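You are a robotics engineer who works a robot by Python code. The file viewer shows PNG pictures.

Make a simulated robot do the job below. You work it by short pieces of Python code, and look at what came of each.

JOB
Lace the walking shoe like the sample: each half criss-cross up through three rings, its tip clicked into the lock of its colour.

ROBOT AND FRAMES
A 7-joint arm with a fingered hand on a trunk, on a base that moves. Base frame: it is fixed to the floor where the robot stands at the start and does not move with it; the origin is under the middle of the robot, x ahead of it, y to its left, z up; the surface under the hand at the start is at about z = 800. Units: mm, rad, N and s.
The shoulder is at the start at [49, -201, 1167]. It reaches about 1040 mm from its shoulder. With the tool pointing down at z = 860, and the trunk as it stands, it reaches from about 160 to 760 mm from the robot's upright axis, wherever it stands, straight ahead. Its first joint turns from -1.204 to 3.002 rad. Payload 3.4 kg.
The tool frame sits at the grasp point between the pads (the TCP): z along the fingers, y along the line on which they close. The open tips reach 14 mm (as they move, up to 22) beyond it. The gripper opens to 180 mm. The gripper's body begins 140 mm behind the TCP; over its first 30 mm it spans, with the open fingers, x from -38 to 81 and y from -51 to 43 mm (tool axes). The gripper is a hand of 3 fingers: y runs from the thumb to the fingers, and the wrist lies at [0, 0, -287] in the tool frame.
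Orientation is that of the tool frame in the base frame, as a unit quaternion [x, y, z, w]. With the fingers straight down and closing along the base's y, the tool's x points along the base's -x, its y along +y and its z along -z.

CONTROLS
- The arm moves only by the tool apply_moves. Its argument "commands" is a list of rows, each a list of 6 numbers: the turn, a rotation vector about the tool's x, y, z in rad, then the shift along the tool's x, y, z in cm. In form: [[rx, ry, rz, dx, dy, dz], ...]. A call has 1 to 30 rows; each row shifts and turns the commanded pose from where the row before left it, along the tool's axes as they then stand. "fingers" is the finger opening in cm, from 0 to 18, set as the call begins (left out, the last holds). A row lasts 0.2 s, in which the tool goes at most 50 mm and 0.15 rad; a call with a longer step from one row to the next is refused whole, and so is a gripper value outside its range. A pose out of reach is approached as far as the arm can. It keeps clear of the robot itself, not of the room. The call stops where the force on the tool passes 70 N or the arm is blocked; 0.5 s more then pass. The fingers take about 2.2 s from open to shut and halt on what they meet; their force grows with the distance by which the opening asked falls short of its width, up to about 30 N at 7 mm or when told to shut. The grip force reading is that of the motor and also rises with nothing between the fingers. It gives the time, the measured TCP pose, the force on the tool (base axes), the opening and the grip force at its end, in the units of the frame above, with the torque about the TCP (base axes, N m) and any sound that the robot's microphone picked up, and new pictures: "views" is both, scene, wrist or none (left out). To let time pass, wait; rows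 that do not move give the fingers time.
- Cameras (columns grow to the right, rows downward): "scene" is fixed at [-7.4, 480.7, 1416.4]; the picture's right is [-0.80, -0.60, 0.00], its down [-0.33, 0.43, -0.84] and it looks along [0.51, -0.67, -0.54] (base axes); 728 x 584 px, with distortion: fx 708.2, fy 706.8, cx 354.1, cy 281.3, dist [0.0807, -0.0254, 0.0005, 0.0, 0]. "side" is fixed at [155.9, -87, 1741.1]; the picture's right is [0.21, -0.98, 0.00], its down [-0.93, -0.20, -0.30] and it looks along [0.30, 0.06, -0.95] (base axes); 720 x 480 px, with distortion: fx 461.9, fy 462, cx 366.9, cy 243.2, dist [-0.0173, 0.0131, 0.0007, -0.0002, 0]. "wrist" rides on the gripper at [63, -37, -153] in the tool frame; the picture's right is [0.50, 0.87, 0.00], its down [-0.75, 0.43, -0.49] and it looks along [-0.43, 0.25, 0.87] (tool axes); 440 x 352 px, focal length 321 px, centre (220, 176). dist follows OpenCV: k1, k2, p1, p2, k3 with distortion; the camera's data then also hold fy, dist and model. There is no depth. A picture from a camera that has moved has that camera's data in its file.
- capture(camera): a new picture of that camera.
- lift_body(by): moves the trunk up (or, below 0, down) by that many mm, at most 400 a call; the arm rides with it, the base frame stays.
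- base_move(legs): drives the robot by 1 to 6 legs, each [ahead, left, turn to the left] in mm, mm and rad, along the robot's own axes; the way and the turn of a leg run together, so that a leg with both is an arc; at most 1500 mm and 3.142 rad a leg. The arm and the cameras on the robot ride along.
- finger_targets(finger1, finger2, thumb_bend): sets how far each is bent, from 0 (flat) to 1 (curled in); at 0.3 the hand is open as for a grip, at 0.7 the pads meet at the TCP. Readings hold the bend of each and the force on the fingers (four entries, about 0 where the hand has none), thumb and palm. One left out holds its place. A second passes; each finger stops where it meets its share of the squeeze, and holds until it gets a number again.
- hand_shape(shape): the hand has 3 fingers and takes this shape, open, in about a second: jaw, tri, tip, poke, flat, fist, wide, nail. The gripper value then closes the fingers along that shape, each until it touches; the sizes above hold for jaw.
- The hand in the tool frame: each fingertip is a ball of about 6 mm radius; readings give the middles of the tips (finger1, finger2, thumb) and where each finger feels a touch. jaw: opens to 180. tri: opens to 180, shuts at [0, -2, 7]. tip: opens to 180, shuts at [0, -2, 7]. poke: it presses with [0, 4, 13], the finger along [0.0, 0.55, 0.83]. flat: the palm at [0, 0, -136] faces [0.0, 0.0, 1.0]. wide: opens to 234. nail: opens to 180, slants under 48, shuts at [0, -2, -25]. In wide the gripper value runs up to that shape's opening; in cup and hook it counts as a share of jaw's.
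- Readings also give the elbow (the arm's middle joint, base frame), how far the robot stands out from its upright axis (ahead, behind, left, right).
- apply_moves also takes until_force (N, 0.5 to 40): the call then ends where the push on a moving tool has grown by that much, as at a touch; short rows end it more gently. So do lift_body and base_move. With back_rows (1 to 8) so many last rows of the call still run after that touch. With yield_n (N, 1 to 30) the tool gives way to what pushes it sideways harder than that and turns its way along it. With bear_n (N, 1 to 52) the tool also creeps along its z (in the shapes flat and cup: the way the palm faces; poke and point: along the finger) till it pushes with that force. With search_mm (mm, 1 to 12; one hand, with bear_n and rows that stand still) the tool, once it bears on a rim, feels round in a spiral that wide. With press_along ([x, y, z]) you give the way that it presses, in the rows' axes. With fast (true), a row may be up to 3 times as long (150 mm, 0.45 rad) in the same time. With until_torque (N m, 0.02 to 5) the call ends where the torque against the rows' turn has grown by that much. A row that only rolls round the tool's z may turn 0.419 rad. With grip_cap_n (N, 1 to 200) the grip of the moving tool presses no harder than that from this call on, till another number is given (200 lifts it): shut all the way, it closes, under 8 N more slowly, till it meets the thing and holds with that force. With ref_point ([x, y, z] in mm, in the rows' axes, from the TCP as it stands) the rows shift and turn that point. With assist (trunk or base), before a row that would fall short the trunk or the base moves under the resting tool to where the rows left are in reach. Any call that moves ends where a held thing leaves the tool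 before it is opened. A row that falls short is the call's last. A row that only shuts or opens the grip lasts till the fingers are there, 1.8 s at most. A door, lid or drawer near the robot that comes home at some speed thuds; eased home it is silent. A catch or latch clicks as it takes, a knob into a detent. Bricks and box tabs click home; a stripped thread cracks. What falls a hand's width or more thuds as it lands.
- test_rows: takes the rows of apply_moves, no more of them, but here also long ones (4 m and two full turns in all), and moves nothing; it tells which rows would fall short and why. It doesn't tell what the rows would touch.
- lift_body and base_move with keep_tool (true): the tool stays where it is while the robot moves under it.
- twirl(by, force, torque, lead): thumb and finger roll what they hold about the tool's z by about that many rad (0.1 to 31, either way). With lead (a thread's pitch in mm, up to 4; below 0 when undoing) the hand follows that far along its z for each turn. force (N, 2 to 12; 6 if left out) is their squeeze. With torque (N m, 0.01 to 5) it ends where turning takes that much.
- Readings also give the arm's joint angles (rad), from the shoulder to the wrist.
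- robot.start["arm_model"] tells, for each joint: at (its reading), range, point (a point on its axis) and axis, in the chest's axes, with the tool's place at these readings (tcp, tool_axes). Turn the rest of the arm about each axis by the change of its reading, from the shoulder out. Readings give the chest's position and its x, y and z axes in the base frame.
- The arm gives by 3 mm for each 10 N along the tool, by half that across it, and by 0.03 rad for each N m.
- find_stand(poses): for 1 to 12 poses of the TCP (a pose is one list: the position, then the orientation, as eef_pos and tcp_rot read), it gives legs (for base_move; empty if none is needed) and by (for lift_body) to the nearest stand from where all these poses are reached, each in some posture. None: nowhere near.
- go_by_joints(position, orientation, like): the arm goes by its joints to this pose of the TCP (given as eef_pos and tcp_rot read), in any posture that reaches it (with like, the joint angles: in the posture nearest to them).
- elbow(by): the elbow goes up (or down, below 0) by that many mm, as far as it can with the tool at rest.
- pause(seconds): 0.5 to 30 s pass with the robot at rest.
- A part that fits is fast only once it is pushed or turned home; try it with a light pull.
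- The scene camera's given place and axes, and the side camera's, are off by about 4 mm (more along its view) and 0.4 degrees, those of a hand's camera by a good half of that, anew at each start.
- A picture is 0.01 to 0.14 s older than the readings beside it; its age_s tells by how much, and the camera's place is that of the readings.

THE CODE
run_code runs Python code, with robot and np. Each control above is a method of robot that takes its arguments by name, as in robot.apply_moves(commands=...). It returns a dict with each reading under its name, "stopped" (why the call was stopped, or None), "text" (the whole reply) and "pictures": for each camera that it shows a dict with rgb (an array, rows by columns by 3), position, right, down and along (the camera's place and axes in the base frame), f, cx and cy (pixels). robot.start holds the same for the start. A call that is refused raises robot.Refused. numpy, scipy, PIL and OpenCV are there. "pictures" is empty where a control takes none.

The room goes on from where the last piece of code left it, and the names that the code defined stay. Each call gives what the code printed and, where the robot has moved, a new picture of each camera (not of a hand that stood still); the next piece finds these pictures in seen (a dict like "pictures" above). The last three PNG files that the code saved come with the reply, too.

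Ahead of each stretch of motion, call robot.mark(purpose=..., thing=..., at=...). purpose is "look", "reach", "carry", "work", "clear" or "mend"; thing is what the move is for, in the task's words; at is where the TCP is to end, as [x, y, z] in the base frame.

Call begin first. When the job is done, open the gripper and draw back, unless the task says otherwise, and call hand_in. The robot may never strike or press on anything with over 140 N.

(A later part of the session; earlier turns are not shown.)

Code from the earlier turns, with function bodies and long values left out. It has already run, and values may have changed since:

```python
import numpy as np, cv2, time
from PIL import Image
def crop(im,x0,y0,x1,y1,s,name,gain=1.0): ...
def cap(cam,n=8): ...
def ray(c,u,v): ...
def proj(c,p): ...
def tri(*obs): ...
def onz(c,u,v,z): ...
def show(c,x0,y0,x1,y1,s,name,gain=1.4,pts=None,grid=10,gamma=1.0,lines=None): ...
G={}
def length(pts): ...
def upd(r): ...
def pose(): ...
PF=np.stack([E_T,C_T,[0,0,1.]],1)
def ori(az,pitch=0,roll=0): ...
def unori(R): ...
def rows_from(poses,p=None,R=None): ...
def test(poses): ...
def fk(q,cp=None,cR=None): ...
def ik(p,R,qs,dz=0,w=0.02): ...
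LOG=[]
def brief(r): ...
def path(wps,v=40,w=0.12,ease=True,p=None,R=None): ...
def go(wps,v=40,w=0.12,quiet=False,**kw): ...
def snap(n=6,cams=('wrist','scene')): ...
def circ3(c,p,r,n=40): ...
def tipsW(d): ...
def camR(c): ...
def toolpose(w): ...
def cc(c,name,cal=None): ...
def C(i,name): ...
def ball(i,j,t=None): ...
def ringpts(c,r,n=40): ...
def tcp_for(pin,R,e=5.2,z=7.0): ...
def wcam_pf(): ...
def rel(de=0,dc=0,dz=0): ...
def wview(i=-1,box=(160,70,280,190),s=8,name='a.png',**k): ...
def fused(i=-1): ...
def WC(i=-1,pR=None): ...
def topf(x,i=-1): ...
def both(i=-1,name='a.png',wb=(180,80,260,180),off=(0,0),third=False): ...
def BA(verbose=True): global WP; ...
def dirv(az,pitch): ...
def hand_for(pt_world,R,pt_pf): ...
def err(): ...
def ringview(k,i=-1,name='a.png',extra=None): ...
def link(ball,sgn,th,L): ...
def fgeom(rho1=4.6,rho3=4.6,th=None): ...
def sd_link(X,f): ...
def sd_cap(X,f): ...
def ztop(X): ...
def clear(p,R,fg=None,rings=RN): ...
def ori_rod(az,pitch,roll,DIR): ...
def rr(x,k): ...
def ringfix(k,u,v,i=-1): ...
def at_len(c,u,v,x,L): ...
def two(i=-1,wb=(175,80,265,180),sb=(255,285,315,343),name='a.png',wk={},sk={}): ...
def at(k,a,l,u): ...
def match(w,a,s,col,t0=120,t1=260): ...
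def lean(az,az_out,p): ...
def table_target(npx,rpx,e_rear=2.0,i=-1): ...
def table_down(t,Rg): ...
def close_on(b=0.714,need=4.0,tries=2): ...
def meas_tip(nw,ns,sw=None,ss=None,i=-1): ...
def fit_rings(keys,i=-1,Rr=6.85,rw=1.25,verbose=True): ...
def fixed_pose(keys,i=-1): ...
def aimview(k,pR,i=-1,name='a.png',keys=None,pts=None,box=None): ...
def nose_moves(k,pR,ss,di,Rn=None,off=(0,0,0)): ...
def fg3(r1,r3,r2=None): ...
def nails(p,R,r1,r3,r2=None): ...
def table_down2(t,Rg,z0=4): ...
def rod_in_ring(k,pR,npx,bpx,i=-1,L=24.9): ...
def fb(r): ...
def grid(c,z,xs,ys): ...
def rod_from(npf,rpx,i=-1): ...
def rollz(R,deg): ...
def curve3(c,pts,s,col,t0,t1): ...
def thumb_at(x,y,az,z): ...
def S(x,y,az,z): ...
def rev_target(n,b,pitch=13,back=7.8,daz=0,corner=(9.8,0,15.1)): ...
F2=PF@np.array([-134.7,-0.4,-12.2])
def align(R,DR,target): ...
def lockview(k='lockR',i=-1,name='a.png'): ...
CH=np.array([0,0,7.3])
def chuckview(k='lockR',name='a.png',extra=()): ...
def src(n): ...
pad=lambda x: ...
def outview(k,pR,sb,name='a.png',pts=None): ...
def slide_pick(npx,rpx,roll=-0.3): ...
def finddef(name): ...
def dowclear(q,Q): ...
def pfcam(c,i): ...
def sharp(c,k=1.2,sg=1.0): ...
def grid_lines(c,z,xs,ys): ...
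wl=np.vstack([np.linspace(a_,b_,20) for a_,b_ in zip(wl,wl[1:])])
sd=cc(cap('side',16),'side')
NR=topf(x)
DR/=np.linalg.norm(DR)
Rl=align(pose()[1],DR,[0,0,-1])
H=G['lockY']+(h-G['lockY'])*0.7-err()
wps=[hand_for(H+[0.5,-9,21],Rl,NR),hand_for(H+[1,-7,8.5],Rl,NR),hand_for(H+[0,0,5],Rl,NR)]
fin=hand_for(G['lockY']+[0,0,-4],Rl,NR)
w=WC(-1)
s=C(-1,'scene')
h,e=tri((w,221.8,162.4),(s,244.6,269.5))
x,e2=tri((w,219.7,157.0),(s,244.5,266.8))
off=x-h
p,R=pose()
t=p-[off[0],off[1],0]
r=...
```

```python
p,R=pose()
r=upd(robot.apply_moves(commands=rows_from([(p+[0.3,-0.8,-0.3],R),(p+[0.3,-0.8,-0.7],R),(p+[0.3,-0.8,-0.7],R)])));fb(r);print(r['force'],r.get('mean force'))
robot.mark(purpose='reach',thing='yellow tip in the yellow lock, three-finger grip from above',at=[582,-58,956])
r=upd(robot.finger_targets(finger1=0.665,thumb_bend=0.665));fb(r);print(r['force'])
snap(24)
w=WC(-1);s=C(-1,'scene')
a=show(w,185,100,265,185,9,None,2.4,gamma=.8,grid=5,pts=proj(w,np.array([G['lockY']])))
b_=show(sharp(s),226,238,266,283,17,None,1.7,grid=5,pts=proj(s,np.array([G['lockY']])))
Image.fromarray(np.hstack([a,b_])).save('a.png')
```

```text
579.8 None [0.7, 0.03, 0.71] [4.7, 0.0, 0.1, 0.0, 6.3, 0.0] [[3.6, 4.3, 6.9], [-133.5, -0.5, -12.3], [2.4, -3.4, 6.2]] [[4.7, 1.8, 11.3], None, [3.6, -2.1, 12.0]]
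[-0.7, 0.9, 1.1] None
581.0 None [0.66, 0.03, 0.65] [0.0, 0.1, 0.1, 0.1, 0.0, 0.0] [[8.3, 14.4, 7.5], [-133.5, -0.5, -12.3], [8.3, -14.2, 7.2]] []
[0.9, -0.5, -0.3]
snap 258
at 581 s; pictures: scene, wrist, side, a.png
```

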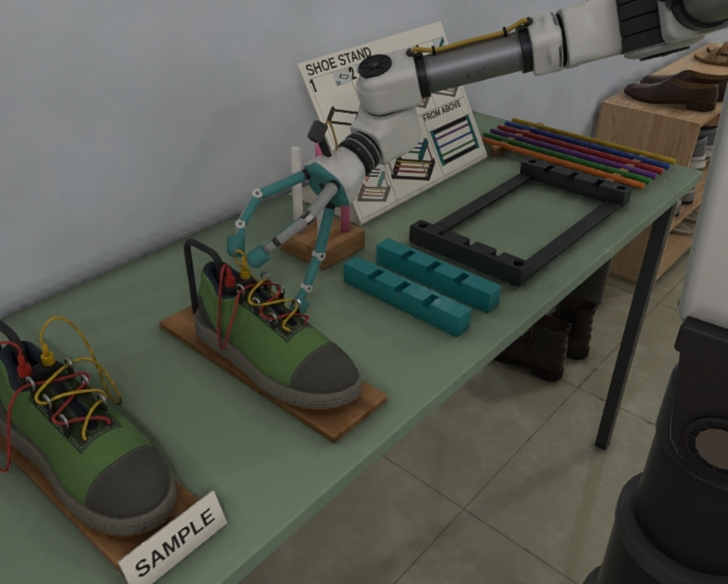

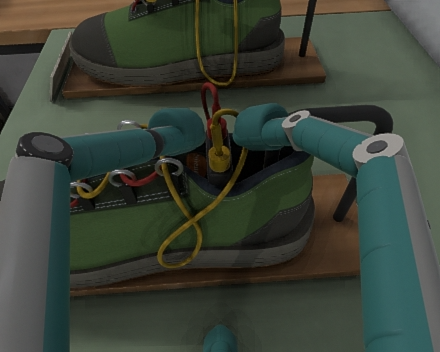

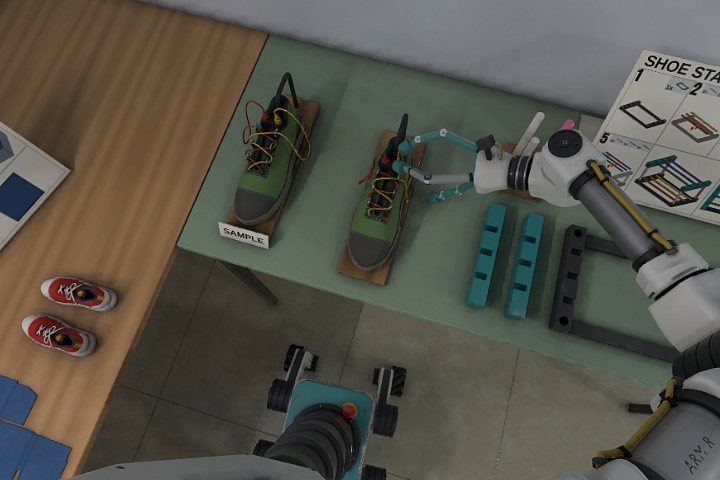

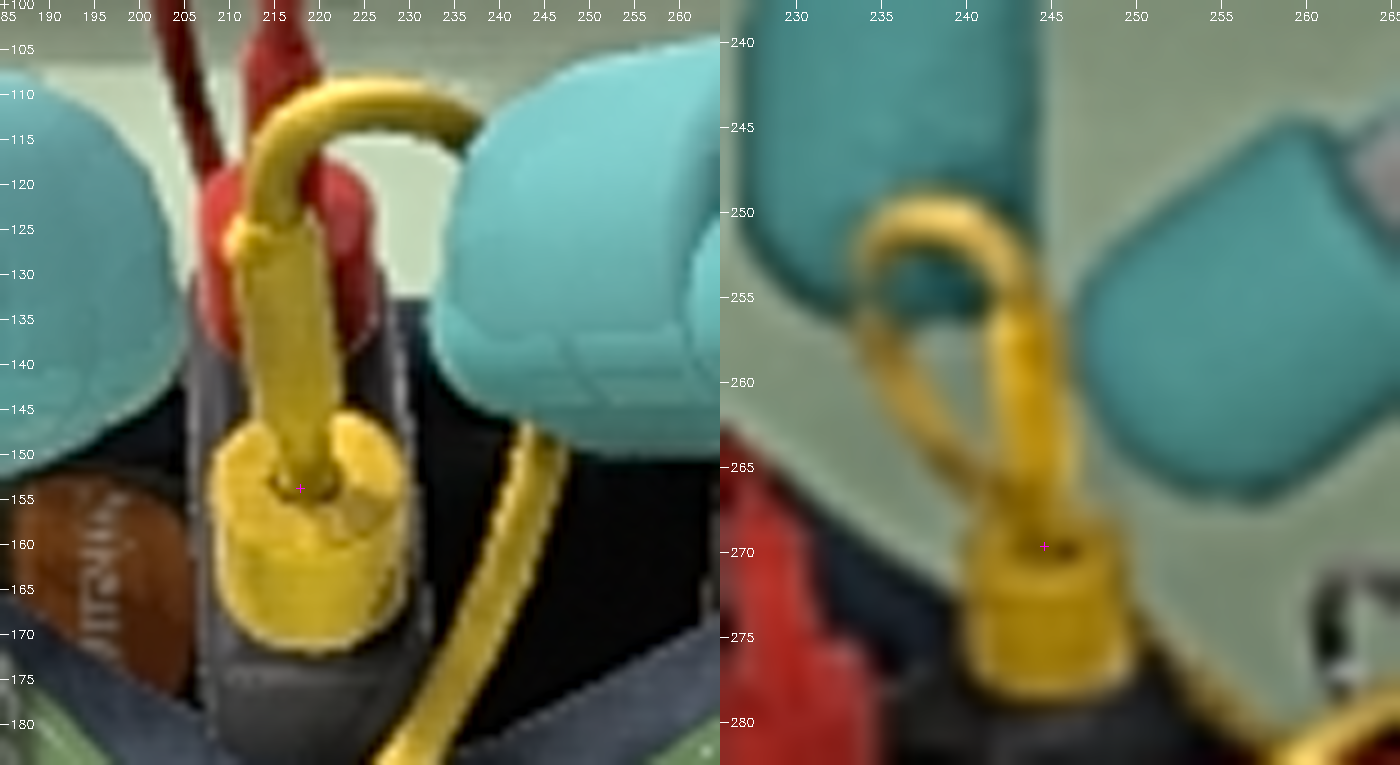

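```python
h,e=tri((w,218.6,152.7),(s,244.6,269.5));x,e2=tri((w,214.6,125.3),(s,243.0,255.3));print(h-G['lockY'],e,'rear',x-h,e2)
REARY=G['lockY']+(x-h)
for i in list(range(141,150))+list(range(154,168)):
    r_=LOG[i]['r'];print(i,(fused(i)[0]+fused(i)[1]@PF@CH-G['lockR']).round(1),r_['force'],r_.get('mean force'),r_['finger forces'],np.round(np.array(r_['fingertips'])@PF,1).tolist(),[None if t is None else np.round(np.array(t)@PF,1).tolist() for t in (r_.get('touch') or [])],[l for l in r_['text'].split('\n') if 'heard' in l or 'stopped' in l])
row1=np.hstack([show(WC(i),200,115,240,175,5,None,2.2,gamma=.8,grid=10) for i in (142,143,144,154,155,156,157)])
row2=np.hstack([show(WC(i),200,115,240,175,5,None,2.2,gamma=.8,grid=10) for i in (160,162,163,164,165,166,167)])
Image.fromarray(np.vstack([row1,row2])).save('a.png')
```

```text
[0.19 0.16 0.43] [0.3, 0.3] rear [-1.13  0.85 22.25] [0.2, 0.2]
141 [-2.5  4.7 19. ] [0.3, -0.4, -0.4] None [0.0, 0.0, 0.0, 0.1, 0.0, 0.1] [[8.4, 15.0, 6.3], [-17.9, -0.4, 7.8], [9.1, -15.2, 6.7]] [] []
142 [-2.6  4.7 19.1] [-0.4, -0.2, 1.1] [-0.23, -0.08, 0.52] [3.7, 3.6, 0.0, 0.0, 4.5, 0.0] [[2.6, 6.6, 8.4], [-7.3, 0.3, 7.8], [2.8, -4.9, 8.5]] [[0.5, 2.5, 8.5], [-3.5, 1.5, 9.2], [2.1, -1.4, 8.6]] []
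143 [-2.  -0.4 12.6] [-0.9, 0.3, 2.9] None [3.7, 2.9, 0.0, 0.1, 3.0, 0.0] [[3.8, 6.8, 8.5], [-6.7, -0.8, 7.0], [3.0, -5.8, 7.4]] [[1.2, 3.2, 8.0], [-3.1, 0.9, 7.0], [2.0, -1.1, 7.7]] []
144 [-1.9  0.1 11.8] [-0.7, 0.0, -0.7] [0.03, 0.09, 1.04] [0.0, 0.1, 0.0, 0.0, 0.0, 0.0] [[7.4, 11.3, 7.4], [-12.8, -1.0, 7.3], [6.2, -11.9, 6.9]] [] []
145 [-1.9  0.1 11.8] [-0.7, 0.0, -0.7] [0.03, 0.09, 1.04] [0.0, 0.1, 0.0, 0.0, 0.0, 0.0] [[7.4, 11.3, 7.4], [-12.8, -1.0, 7.3], [6.2, -11.9, 6.9]] [] []
146 [-1.3  0.3 23.7] [-0.6, -0.5, 0.3] [-0.26, -0.03, 0.59] [0.3, 0.0, 0.1, 0.1, 1.4, 0.0] [[3.1, 9.4, 7.0], [-6.1, 0.6, 6.0], [1.1, -2.0, 6.5]] [[0.1, 5.2, 10.1], None, [-1.9, 0.7, 7.9]] []
147 [-1.3  0.3 23.7] [-0.6, -0.5, 0.3] [-0.26, -0.03, 0.59] [0.3, 0.0, 0.1, 0.1, 1.4, 0.0] [[3.1, 9.4, 7.0], [-6.1, 0.6, 6.0], [1.1, -2.0, 6.5]] [[0.1, 5.2, 10.1], None, [-1.9, 0.7, 7.9]] []
148 [-1.2  0.4 23.8] [-0.6, -0.6, 0.9] [0.14, 0.07, 0.21] [0.0, 0.3, 0.0, 0.0, 0.0, 0.0] [[4.7, 5.9, 6.9], [-6.6, 1.2, 7.1], [4.2, -6.7, 6.7]] [] []
149 [-1.2  0.4 23.8] [-0.6, -0.6, 0.9] [0.14, 0.07, 0.21] [0.0, 0.3, 0.0, 0.0, 0.0, 0.0] [[4.7, 5.9, 6.9], [-6.6, 1.2, 7.1], [4.2, -6.7, 6.7]] [] []
154 [-0.5 -0.6 17.4] [0.0, -0.5, 0.5] [0.11, -0.02, 0.38] [4.3, 4.1, 0.0, 0.0, 4.1, 0.0] [[3.1, 6.4, 7.9], [-7.9, -0.5, 8.6], [3.3, -5.3, 7.8]] [[0.5, 2.0, 8.4], [-3.9, 0.1, 7.1], [1.0, -2.0, 8.4]] []
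155 [-0.2 -0.7 16.7] [0.3, -1.5, -0.3] [-0.18, -0.42, 0.62] [8.4, 8.2, 0.0, 0.0, 9.9, 0.0] [[3.5, 7.4, 6.9], [-6.9, 0.2, 5.9], [2.1, -3.6, 5.8]] [[0.9, 3.5, 6.2], [-3.0, 1.5, 5.5], [-0.2, 0.4, 7.1]] []
156 [-2.4  0.5 12.4] [0.0, -0.7, 6.1] None [9.4, 9.7, 0.0, 0.0, 11.0, 0.1] [[4.2, 6.7, 7.2], [-6.2, 0.7, 6.1], [2.1, -3.6, 5.8]] [[0.4, 3.8, 6.0], [-3.0, 2.2, 5.8], [0.9, -1.0, 7.5]] []
157 [-1.3  0.2  7.5] [-0.3, -0.6, 6.6] None [9.4, 9.2, 0.1, 0.0, 11.6, 0.1] [[4.2, 6.7, 7.2], [-6.2, 0.7, 6.1], [2.6, -4.4, 6.5]] [[1.3, 4.3, 6.7], [-2.5, 0.6, 6.1], [1.0, -0.2, 7.3]] ['heard: snap']
158 [-0.4 -1.7  8. ] [-1.2, 0.7, -0.1] [-0.74, 0.03, 0.31] [9.6, 8.3, 0.1, 0.1, 10.3, 0.0] [[4.2, 6.7, 7.2], [-6.2, 0.7, 6.1], [2.6, -4.4, 6.5]] [[1.5, 4.1, 5.6], [-3.0, 0.6, 6.0], [1.5, -0.5, 7.0]] []
159 [-0.5 -0.8 11.9] [-0.4, -1.2, 0.3] [-0.26, -0.92, -0.08] [8.7, 8.0, 0.0, 0.0, 9.9, 0.0] [[4.2, 6.7, 7.2], [-7.0, 0.3, 5.7], [2.6, -4.4, 6.5]] [[0.7, 4.1, 6.0], [-3.0, 1.2, 5.7], [1.6, -0.4, 7.0]] []
160 [-1.2 -0.9 17.1] [-0.2, -0.2, 0.7] [-0.32, 0.02, -0.08] [9.7, 8.4, 0.0, 0.0, 10.0, 0.0] [[4.2, 6.7, 7.2], [-7.0, 0.3, 5.7], [1.9, -3.5, 5.6]] [[1.0, 3.8, 5.8], [-3.0, 0.2, 6.3], [1.9, 0.3, 6.4]] ['heard: pop']
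161 [-1.8  0.3 20. ] [0.0, -0.6, -0.1] None [9.5, 8.4, 0.1, 0.0, 9.9, 0.0] [[4.2, 6.7, 7.2], [-7.0, 0.3, 5.7], [1.9, -3.5, 5.6]] [[1.7, 3.8, 5.7], [-2.1, 0.7, 6.4], [1.1, -0.3, 5.6]] []
162 [-1.8  0.3 20. ] [0.0, -0.6, -0.1] None [9.5, 8.4, 0.1, 0.0, 9.9, 0.0] [[4.2, 6.7, 7.2], [-7.0, 0.3, 5.7], [1.9, -3.5, 5.6]] [[1.7, 3.8, 5.7], [-2.1, 0.7, 6.4], [1.1, -0.3, 5.6]] []
163 [-0.5 -0.8 11.8] [-1.3, 0.4, 3.8] [-0.27, -0.25, 4.73] [7.2, 6.2, 0.0, 0.0, 6.5, 0.1] [[2.4, 7.0, 6.2], [-7.0, 0.3, 5.7], [2.0, -4.2, 6.0]] [[1.0, 3.8, 6.0], [-2.7, 1.8, 6.2], [1.5, -0.5, 5.3]] []
164 [-0.4 -1.5  9.1] [-0.3, -1.0, 5.4] [0.0, -0.49, 5.4] [9.2, 8.0, 0.0, 0.0, 8.7, 0.1] [[4.0, 7.5, 7.0], [-6.3, 0.9, 5.5], [2.0, -2.7, 5.6]] [[2.3, 4.7, 6.0], [-3.3, 0.9, 6.0], [1.0, 0.0, 5.3]] ['heard: snap']
165 [-0.3 -1.3  6.2] [0.0, -1.1, 6.6] [-0.78, -0.66, 6.69] [9.1, 8.1, 0.1, 0.1, 9.3, 0.0] [[4.3, 7.5, 7.0], [-6.3, 0.9, 5.5], [2.0, -2.7, 5.6]] [[1.4, 3.7, 5.2], [-3.1, 1.9, 6.5], [1.9, -0.6, 6.5]] []
166 [ 0.8 -1.1  7.2] [-1.4, -0.6, 3.6] None [9.9, 9.3, 0.1, 0.1, 8.8, 0.1] [[4.5, 6.6, 7.3], [-4.3, -2.3, 6.5], [3.0, -5.9, 7.9]] [[2.6, 3.0, 7.2], [-1.6, 0.4, 8.1], [1.3, -1.4, 8.8]] ["stopped in row 5: the force on the tool changed by as much as was asked; the commanded pose now lies on the row's line, as far along as the tool got"]
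167 [ 1.2 -0.5  8.9] [-0.2, -1.4, -0.6] [-0.02, -0.64, -0.06] [8.7, 7.9, 0.1, 0.0, 8.0, 0.0] [[3.4, 5.8, 6.7], [-5.9, -1.4, 7.7], [3.0, -5.9, 7.9]] [[1.9, 2.9, 7.6], [-1.7, -0.7, 7.9], [2.6, -1.9, 7.9]] []
at 581 s; pictures: a.png
```

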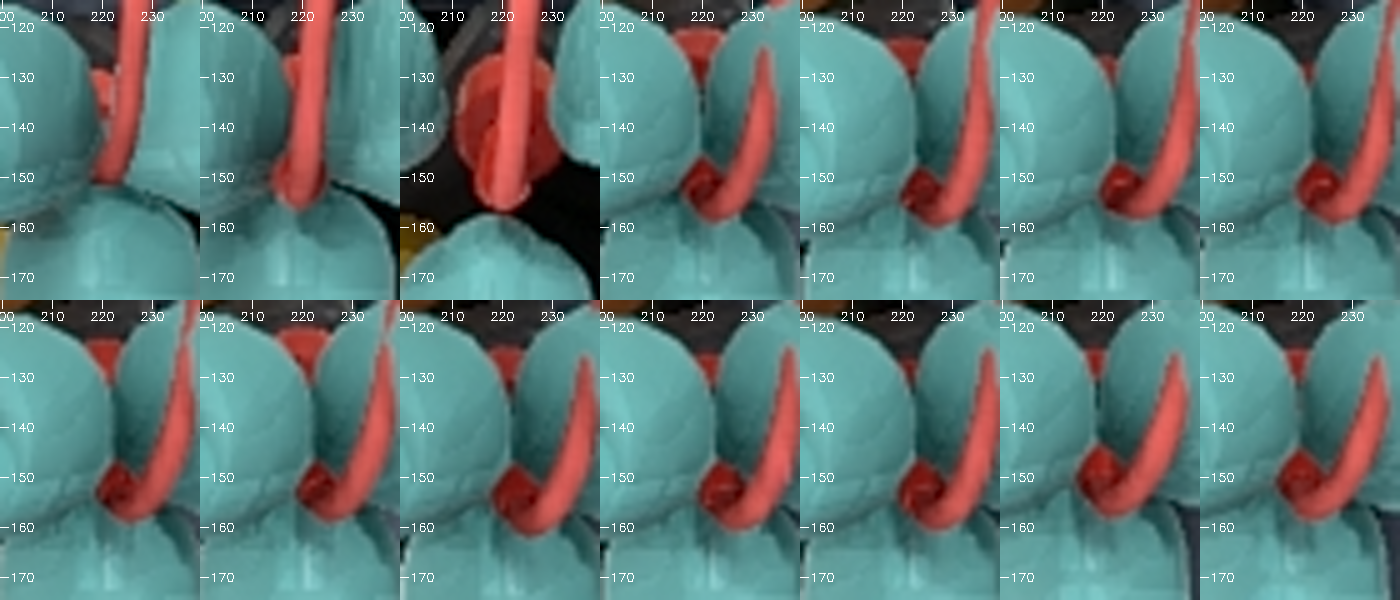

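```python
idx=(154,155,156,157,158,159,160,162,163,164,165,166,167,168,169,258)
ims=[]
for i in idx:
    a=show(sharp(C(i,'scene')),216,250,240,288,8,None,2.0,gamma=.9,grid=5)
    cv2.putText(a,str(i),(120,40),0,0.7,(255,255,0),2);ims.append(a)
Image.fromarray(np.vstack([np.hstack(ims[:8]),np.hstack(ims[8:])])).save('a.png')
for i in (167,168,169): r_=LOG[i]['r'];print(i,(fused(i)[0]+fused(i)[1]@PF@CH-G['lockR']).round(1),r_['force'],r_.get('mean force'),r_['finger forces'])
```

```text
167 [ 1.2 -0.5  8.9] [-0.2, -1.4, -0.6] [-0.02, -0.64, -0.06] [8.7, 7.9, 0.1, 0.0, 8.0, 0.0]
168 [0.6 0.1 8.7] [-1.4, -1.8, -3.3] [-0.62, -2.05, -3.33] [8.1, 7.7, 0.0, 0.1, 7.7, 0.0]
169 [ 0.3 -2.4 50.1] [0.6, -0.7, 0.7] None [0.0, 0.0, 0.0, 0.0, 0.0, 0.0]
at 581 s; pictures: a.png
```

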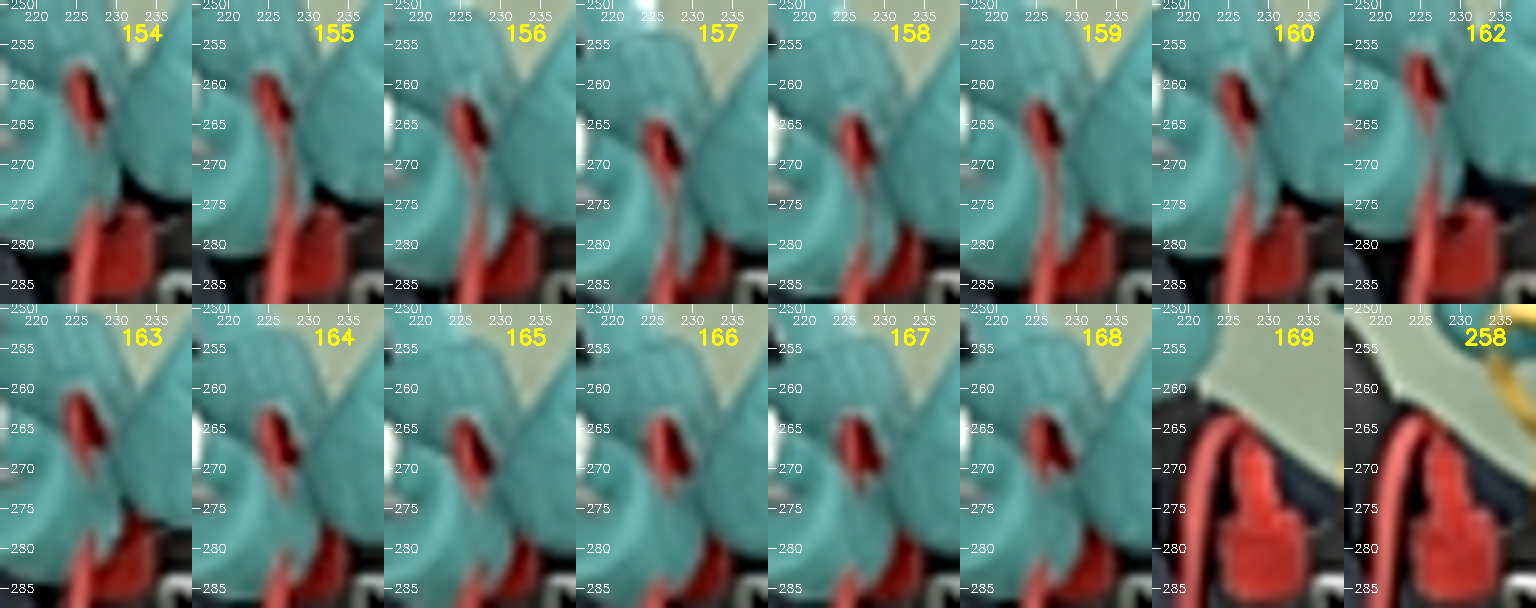

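```python
p,R=pose();Rc=ori(108,0)
wps=[(p+[0,-4,6],R),(p+[0,-7,28],R),(np.array([582,-74,988.]),ori(94,-40,-2))]
w2=[(np.array([582.5,-62,990.]),ori(105,-10,0)),hand_for(G['lockY']+[-0.5,0.5,40],Rc,CH)]
r=go(wps,14,0.12,quiet=True,grip_cap_n=24);fb(r)
r=upd(robot.finger_targets(finger1=0.657,thumb_bend=0.657,finger2=0.657));fb(r)
r=go(w2,11,0.10,quiet=True);fb(r)
snap(16);chuckview('lockY',extra=[REARY])
```

```text
583.1 None [0.66, 0.03, 0.65] [0.1, 0.0, 0.0, 0.0, 0.0, 0.0] [[7.4, 13.0, 7.4], [-133.5, -0.5, -12.3], [8.3, -14.2, 7.2]] []
584.4 None [0.65, 0.48, 0.65] [0.0, 0.0, 0.0, 0.1, 0.0, 0.0] [[8.3, 16.0, 6.2], [-54.2, -0.1, 15.8], [8.4, -14.6, 6.8]] []
587.0 None [0.65, 0.65, 0.65] [0.0, 0.0, 0.1, 0.0, 0.0, 0.1] [[8.3, 16.0, 6.2], [-17.1, 0.3, 7.7], [8.4, -14.6, 6.8]] []
snap 259
chuck centre rel lock [-0.41  1.81 40.33]
at 587 s; pictures: scene, wrist, side, a.png
```

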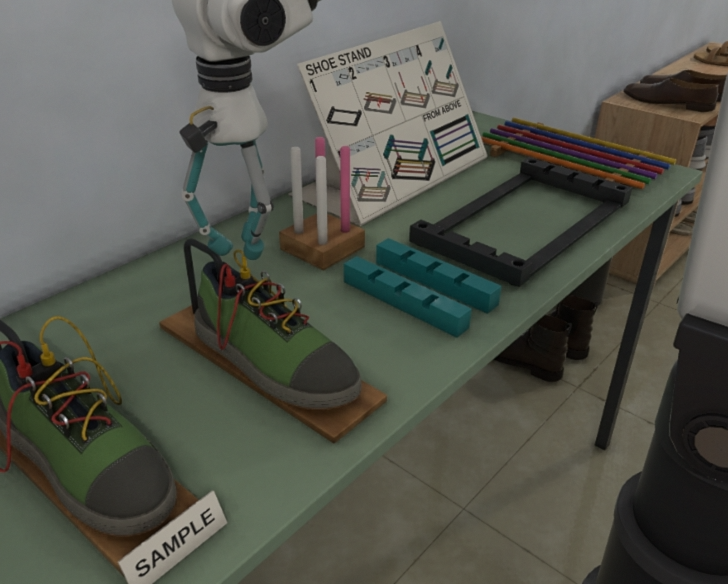

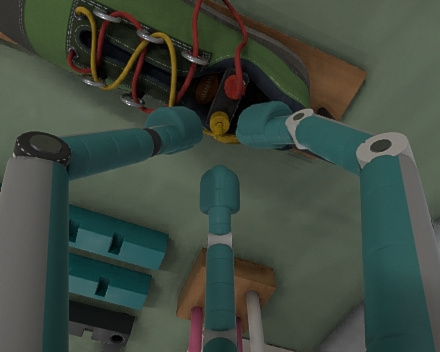

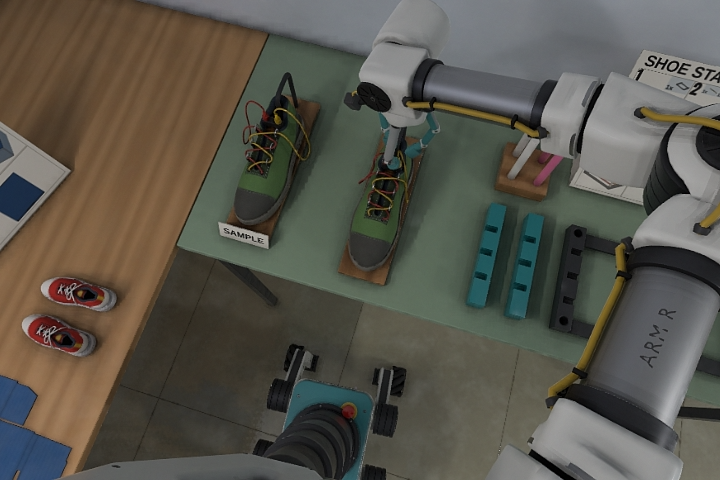

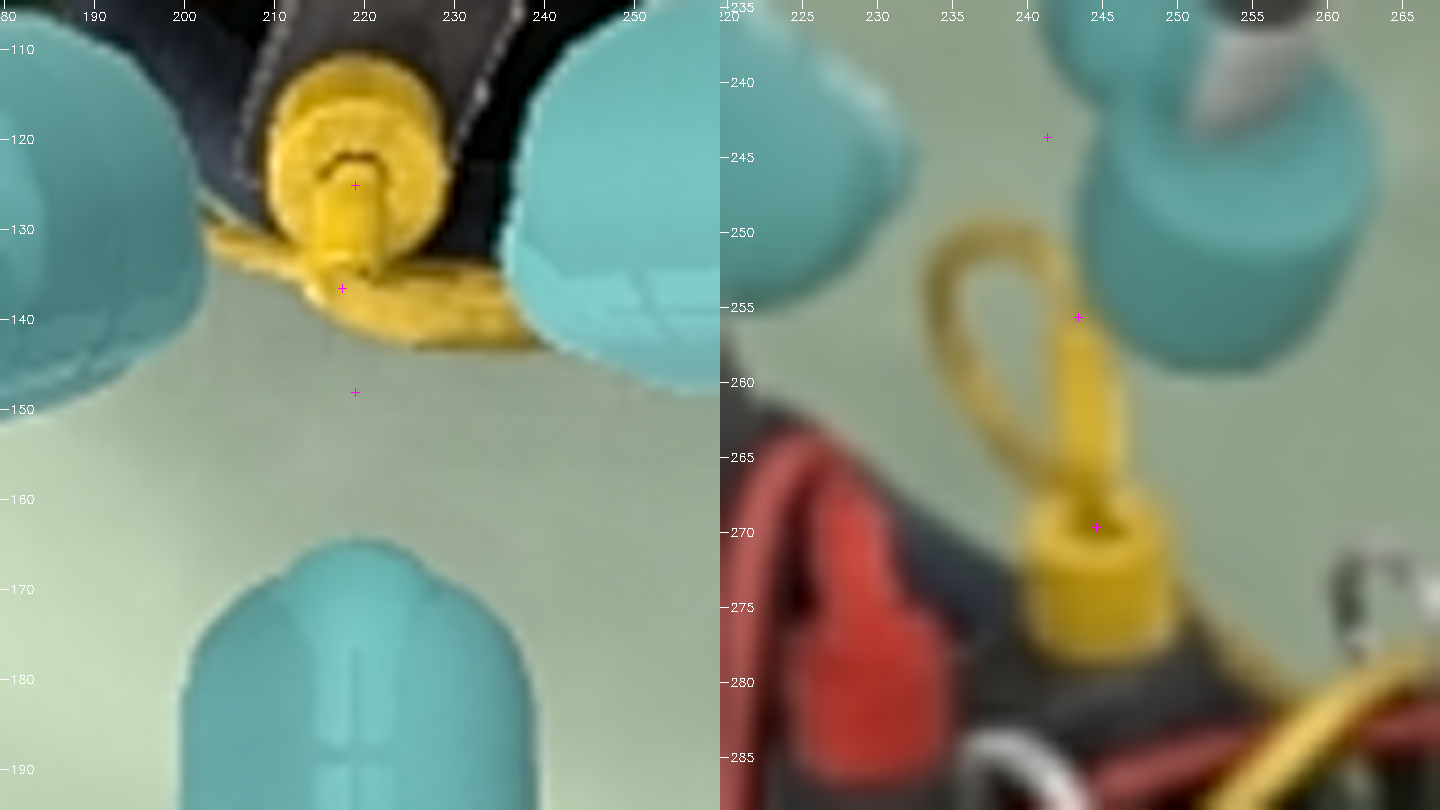

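```python
Rc=ori(110,0)
tp=hand_for(G['lockY']+[-0.4,0.3,18.3]-err(),Rc,CH)
r=go([tp],6,0.1,quiet=True);fb(r);print(r['force'])
snap(16);chuckview('lockY',extra=[REARY])
```

```text
588.6 None [0.65, 0.65, 0.65] [0.0, 0.0, 0.1, 0.0, 0.0, 0.1] [[8.3, 16.0, 6.2], [-17.1, 0.3, 7.7], [8.4, -14.6, 6.8]] []
[-0.2, 0.1, -0.8]
snap 260
chuck centre rel lock [-0.3  -0.84 18.29]
at 589 s; pictures: scene, wrist, side, a.png
```

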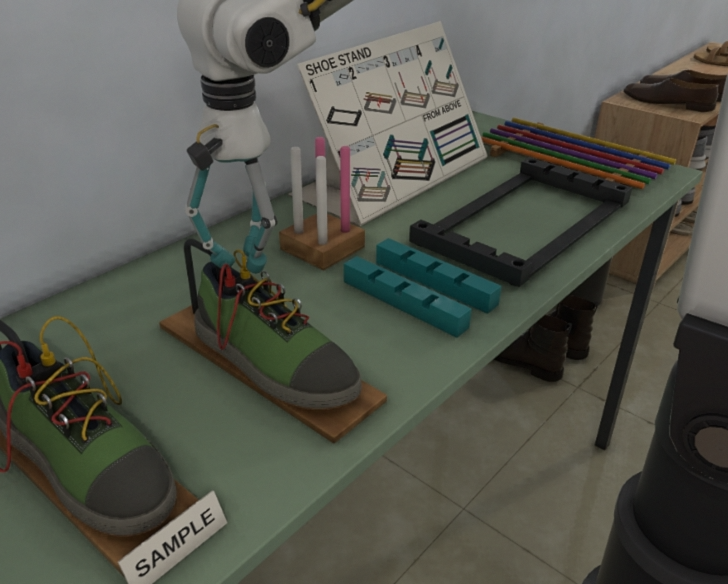

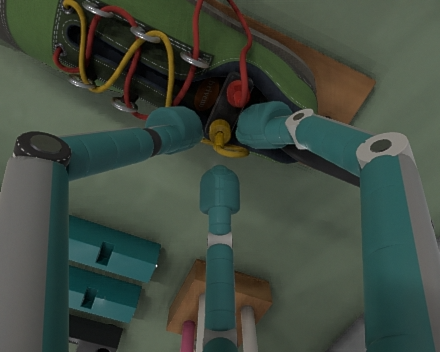

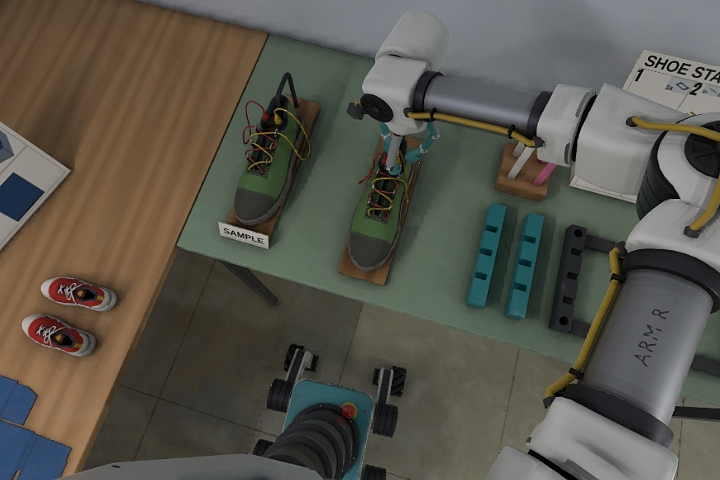

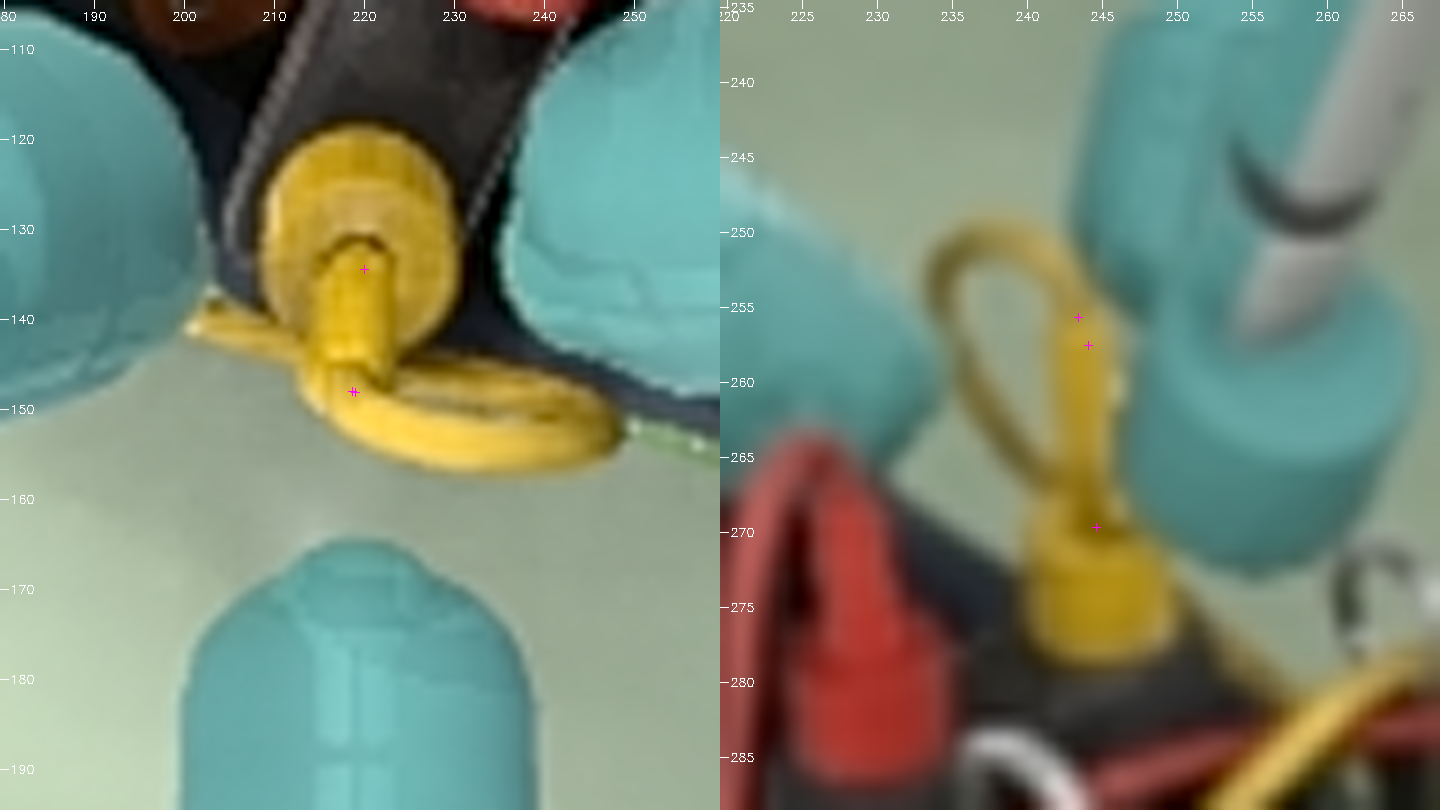

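```python
p,R=pose()
r=upd(robot.apply_moves(commands=rows_from([(p+[-0.5,1.0,-0.9],R)])));fb(r)
r=upd(robot.finger_targets(thumb_bend=0.702,finger1=0.712,finger2=0.712));fb(r);print(r['force'],r.get('mean force'),r['gripper_force'])
cap('wrist',4)
snap(12);chuckview('lockY')
```

```text
589.2 None [0.65, 0.65, 0.65] [0.0, 0.1, 0.0, 0.1, 0.1, 0.0] [[8.3, 16.0, 6.2], [-17.1, 0.3, 7.7], [8.4, -14.6, 6.8]] []
590.5 None [0.71, 0.7, 0.7] [9.0, 8.7, 0.1, 0.0, 9.6, 0.0] [[1.0, 5.5, 6.4], [-5.4, -0.2, 7.0], [3.5, -7.3, 8.7]] [[0.8, 1.5, 7.6], [-1.4, -1.3, 8.3], [2.4, -2.9, 7.3]]
[-0.9, -0.9, 0.0] [0.17, -0.07, 0.49] 13.3
snap 261
chuck centre rel lock [-1.22  1.2  16.86]
at 590 s; pictures: scene, wrist, side, a.png
```

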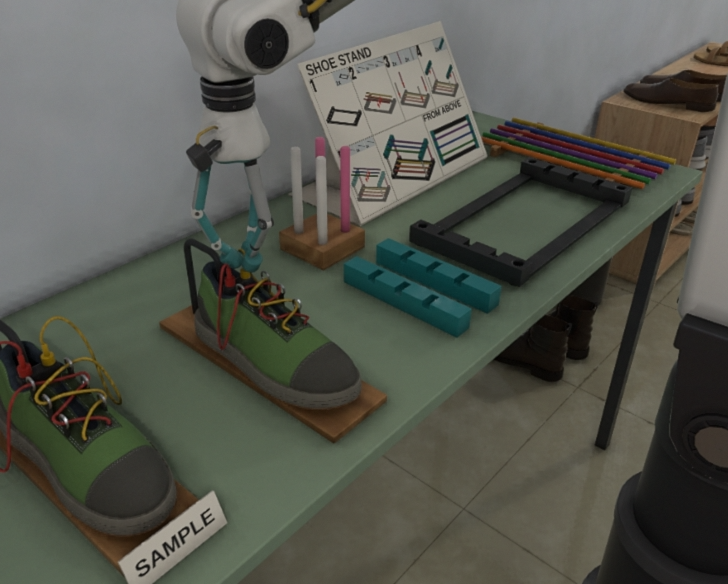

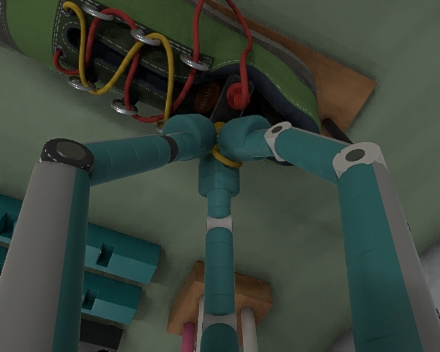

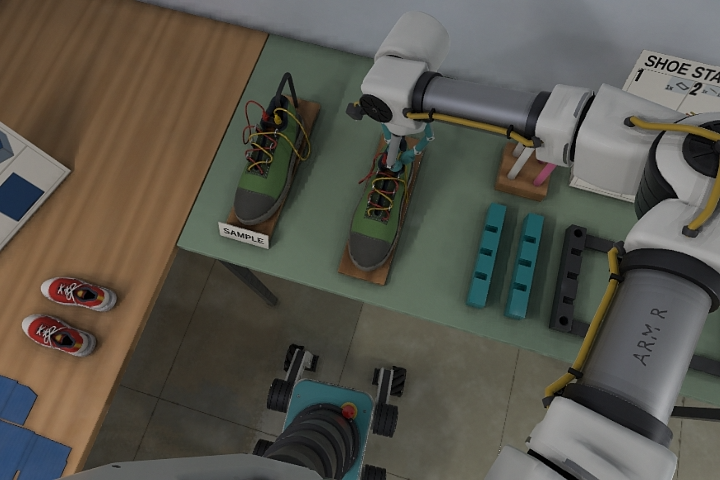

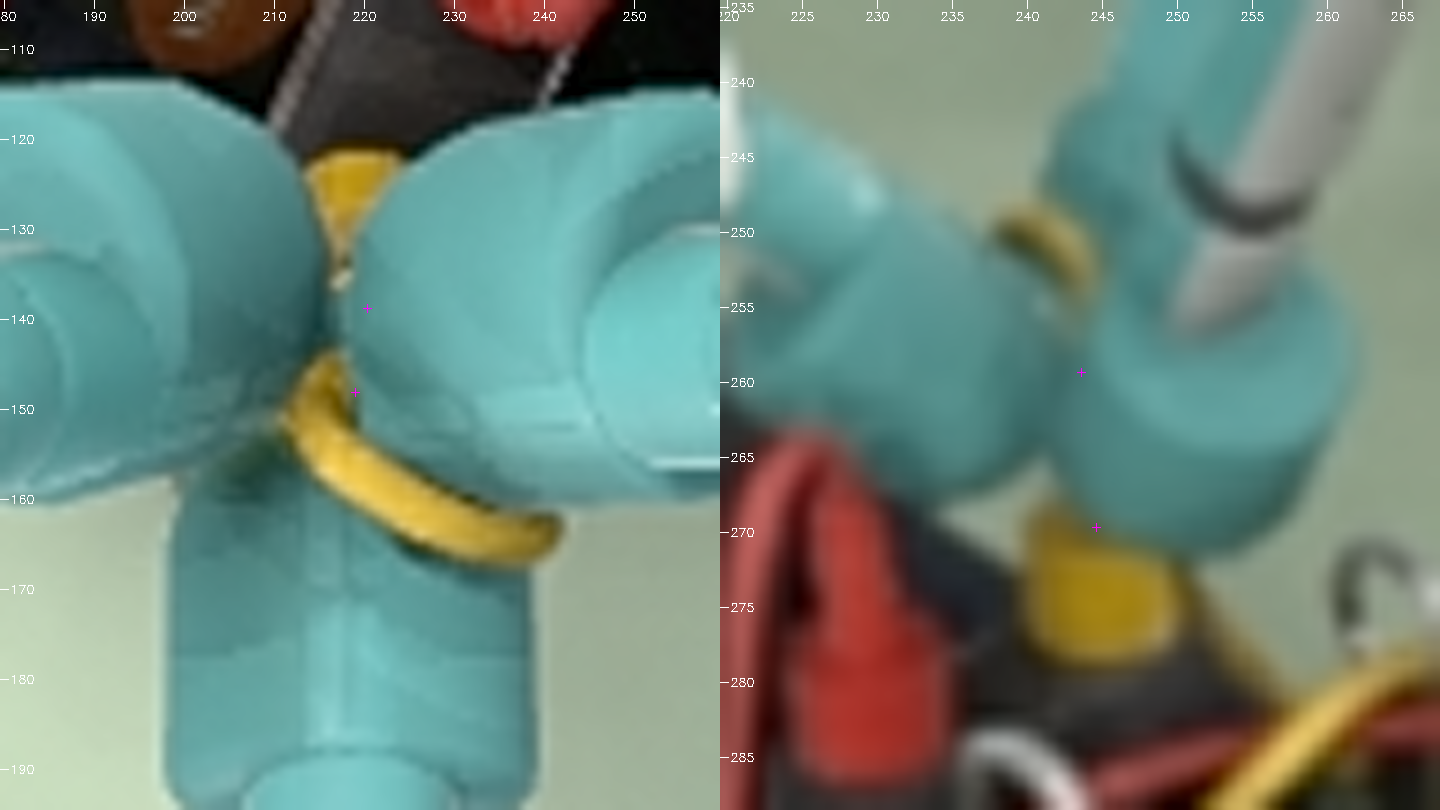

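```python
p,R=pose();t=p+[2.1,-0.8,0]
robot.mark(purpose='work',thing='yellow tip, press home into the yellow lock',at=[float(v) for v in t+[0,0,-10]])
rows=rows_from([(p+[1.2,-0.5,0],R),(t+[0,0,-0.3],R)]+[(t+[0,0,-1.25*(i+1)],R) for i in range(6)])
r=upd(robot.apply_moves(commands=rows+[[0]*6]*2,until_force=11));brief(r);fb(r)
snap(12);chuckview('lockY')
```

```text
t 593.1 stop None pos [583.4 -57.1 942.3] ori [109.86   0.03  -0.25] F [-1.8, -0.4, 4.8] w 0.0 bend [0.7, 0.71, 0.7] ff [6.9, 5.6, 0.0, 0.0, 9.4, 0.0]
   tips [[5.0, 2.8, 5.3], [-3.8, 2.9, 5.1], [-0.6, -8.1, 8.7]] q [ 1.6   0.43 -1.97  1.69  1.55 -1.18  1.43]
    mean force: [-0.44, 0.04, 4.49] | touch: [[3.8, -0.2, 5.8], [-0.4, 0.3, 6.1], [-0.5, -3.5, 8.0]] | joints allow a turn about the tool's z of: [1.571, -4.363]
593.1 None [0.7, 0.71, 0.7] [6.9, 5.6, 0.0, 0.0, 9.4, 0.0] [[2.9, 4.9, 5.3], [-4.7, 0.6, 5.1], [3.5, -7.3, 8.7]] [[3.4, 1.7, 5.8], [-0.5, 0.1, 6.1], [1.3, -3.3, 8.0]]
snap 262
chuck centre rel lock [ 1.66  0.98 11.78]
at 593 s; pictures: scene, wrist, side, a.png
```

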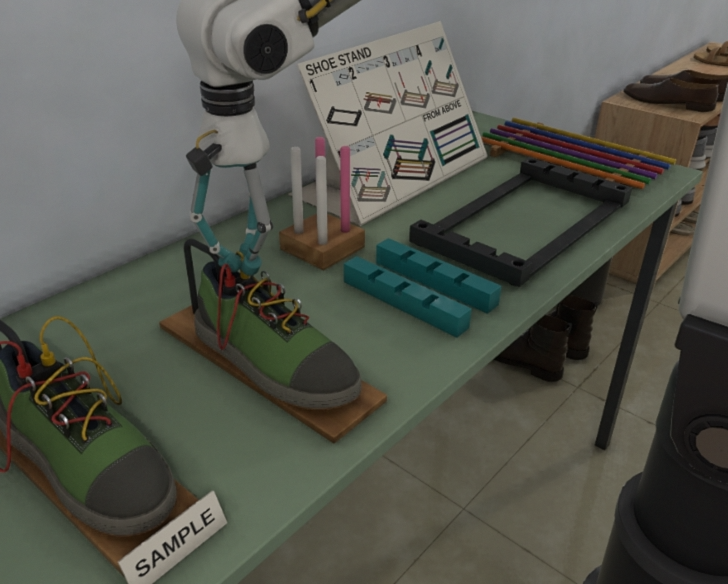

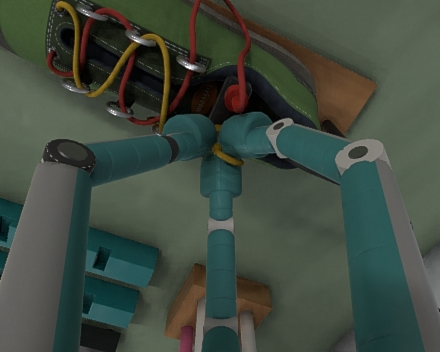

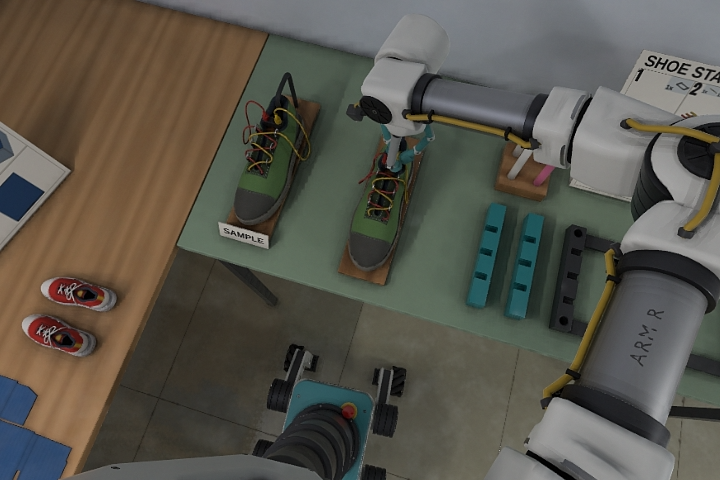

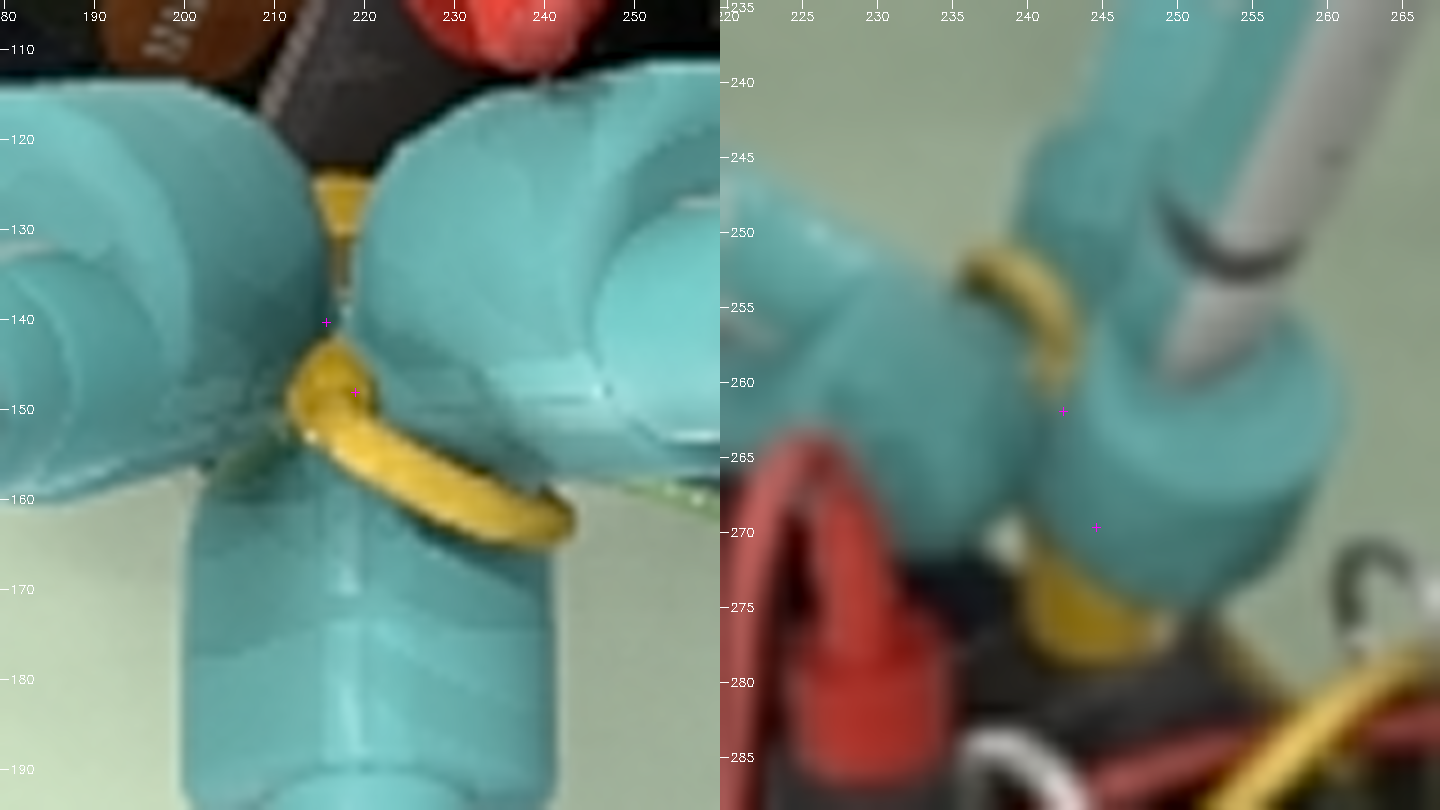

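```python
p,R=pose();t=p+[0.1,-1.2,0]
rows=rows_from([(p+[0,-0.6,-0.6],R)]+[(t+[0,0,-z],R) for z in (1.6,2.7,3.8,4.8)])
r=upd(robot.apply_moves(commands=rows+[[0]*6]*2,until_force=7));brief(r);fb(r)
snap(12);chuckview('lockY')
```

```text
t 594.7 stop None pos [583.8 -59.  939.6] ori [109.86   0.03  -0.25] F [-1.5, 0.8, 5.8] w 0.0 bend [0.7, 0.71, 0.7] ff [7.5, 5.2, 0.1, 0.0, 9.8, 0.0]
   tips [[6.6, 1.6, 6.5], [-3.2, 3.8, 5.2], [-0.6, -8.1, 8.7]] q [ 1.6   0.43 -1.97  1.68  1.54 -1.18  1.43]
    mean force: [-1.51, 0.24, 4.95] | touch: [[3.1, -0.1, 5.4], [-0.4, -0.4, 6.4], [0.9, -4.0, 7.5]] | joints allow a turn about the tool's z of: [1.571, -4.363] | heard: snap
594.7 None [0.7, 0.71, 0.7] [7.5, 5.2, 0.1, 0.0, 9.8, 0.0] [[4.9, 4.7, 6.5], [-4.7, 1.7, 5.2], [3.5, -7.3, 8.7]] [[2.7, 1.5, 5.4], [-0.1, -0.5, 6.4], [2.8, -3.0, 7.5]]
snap 263
chuck centre rel lock [ 0.92 -0.99  8.16]
at 595 s; pictures: scene, wrist, side, a.png
```

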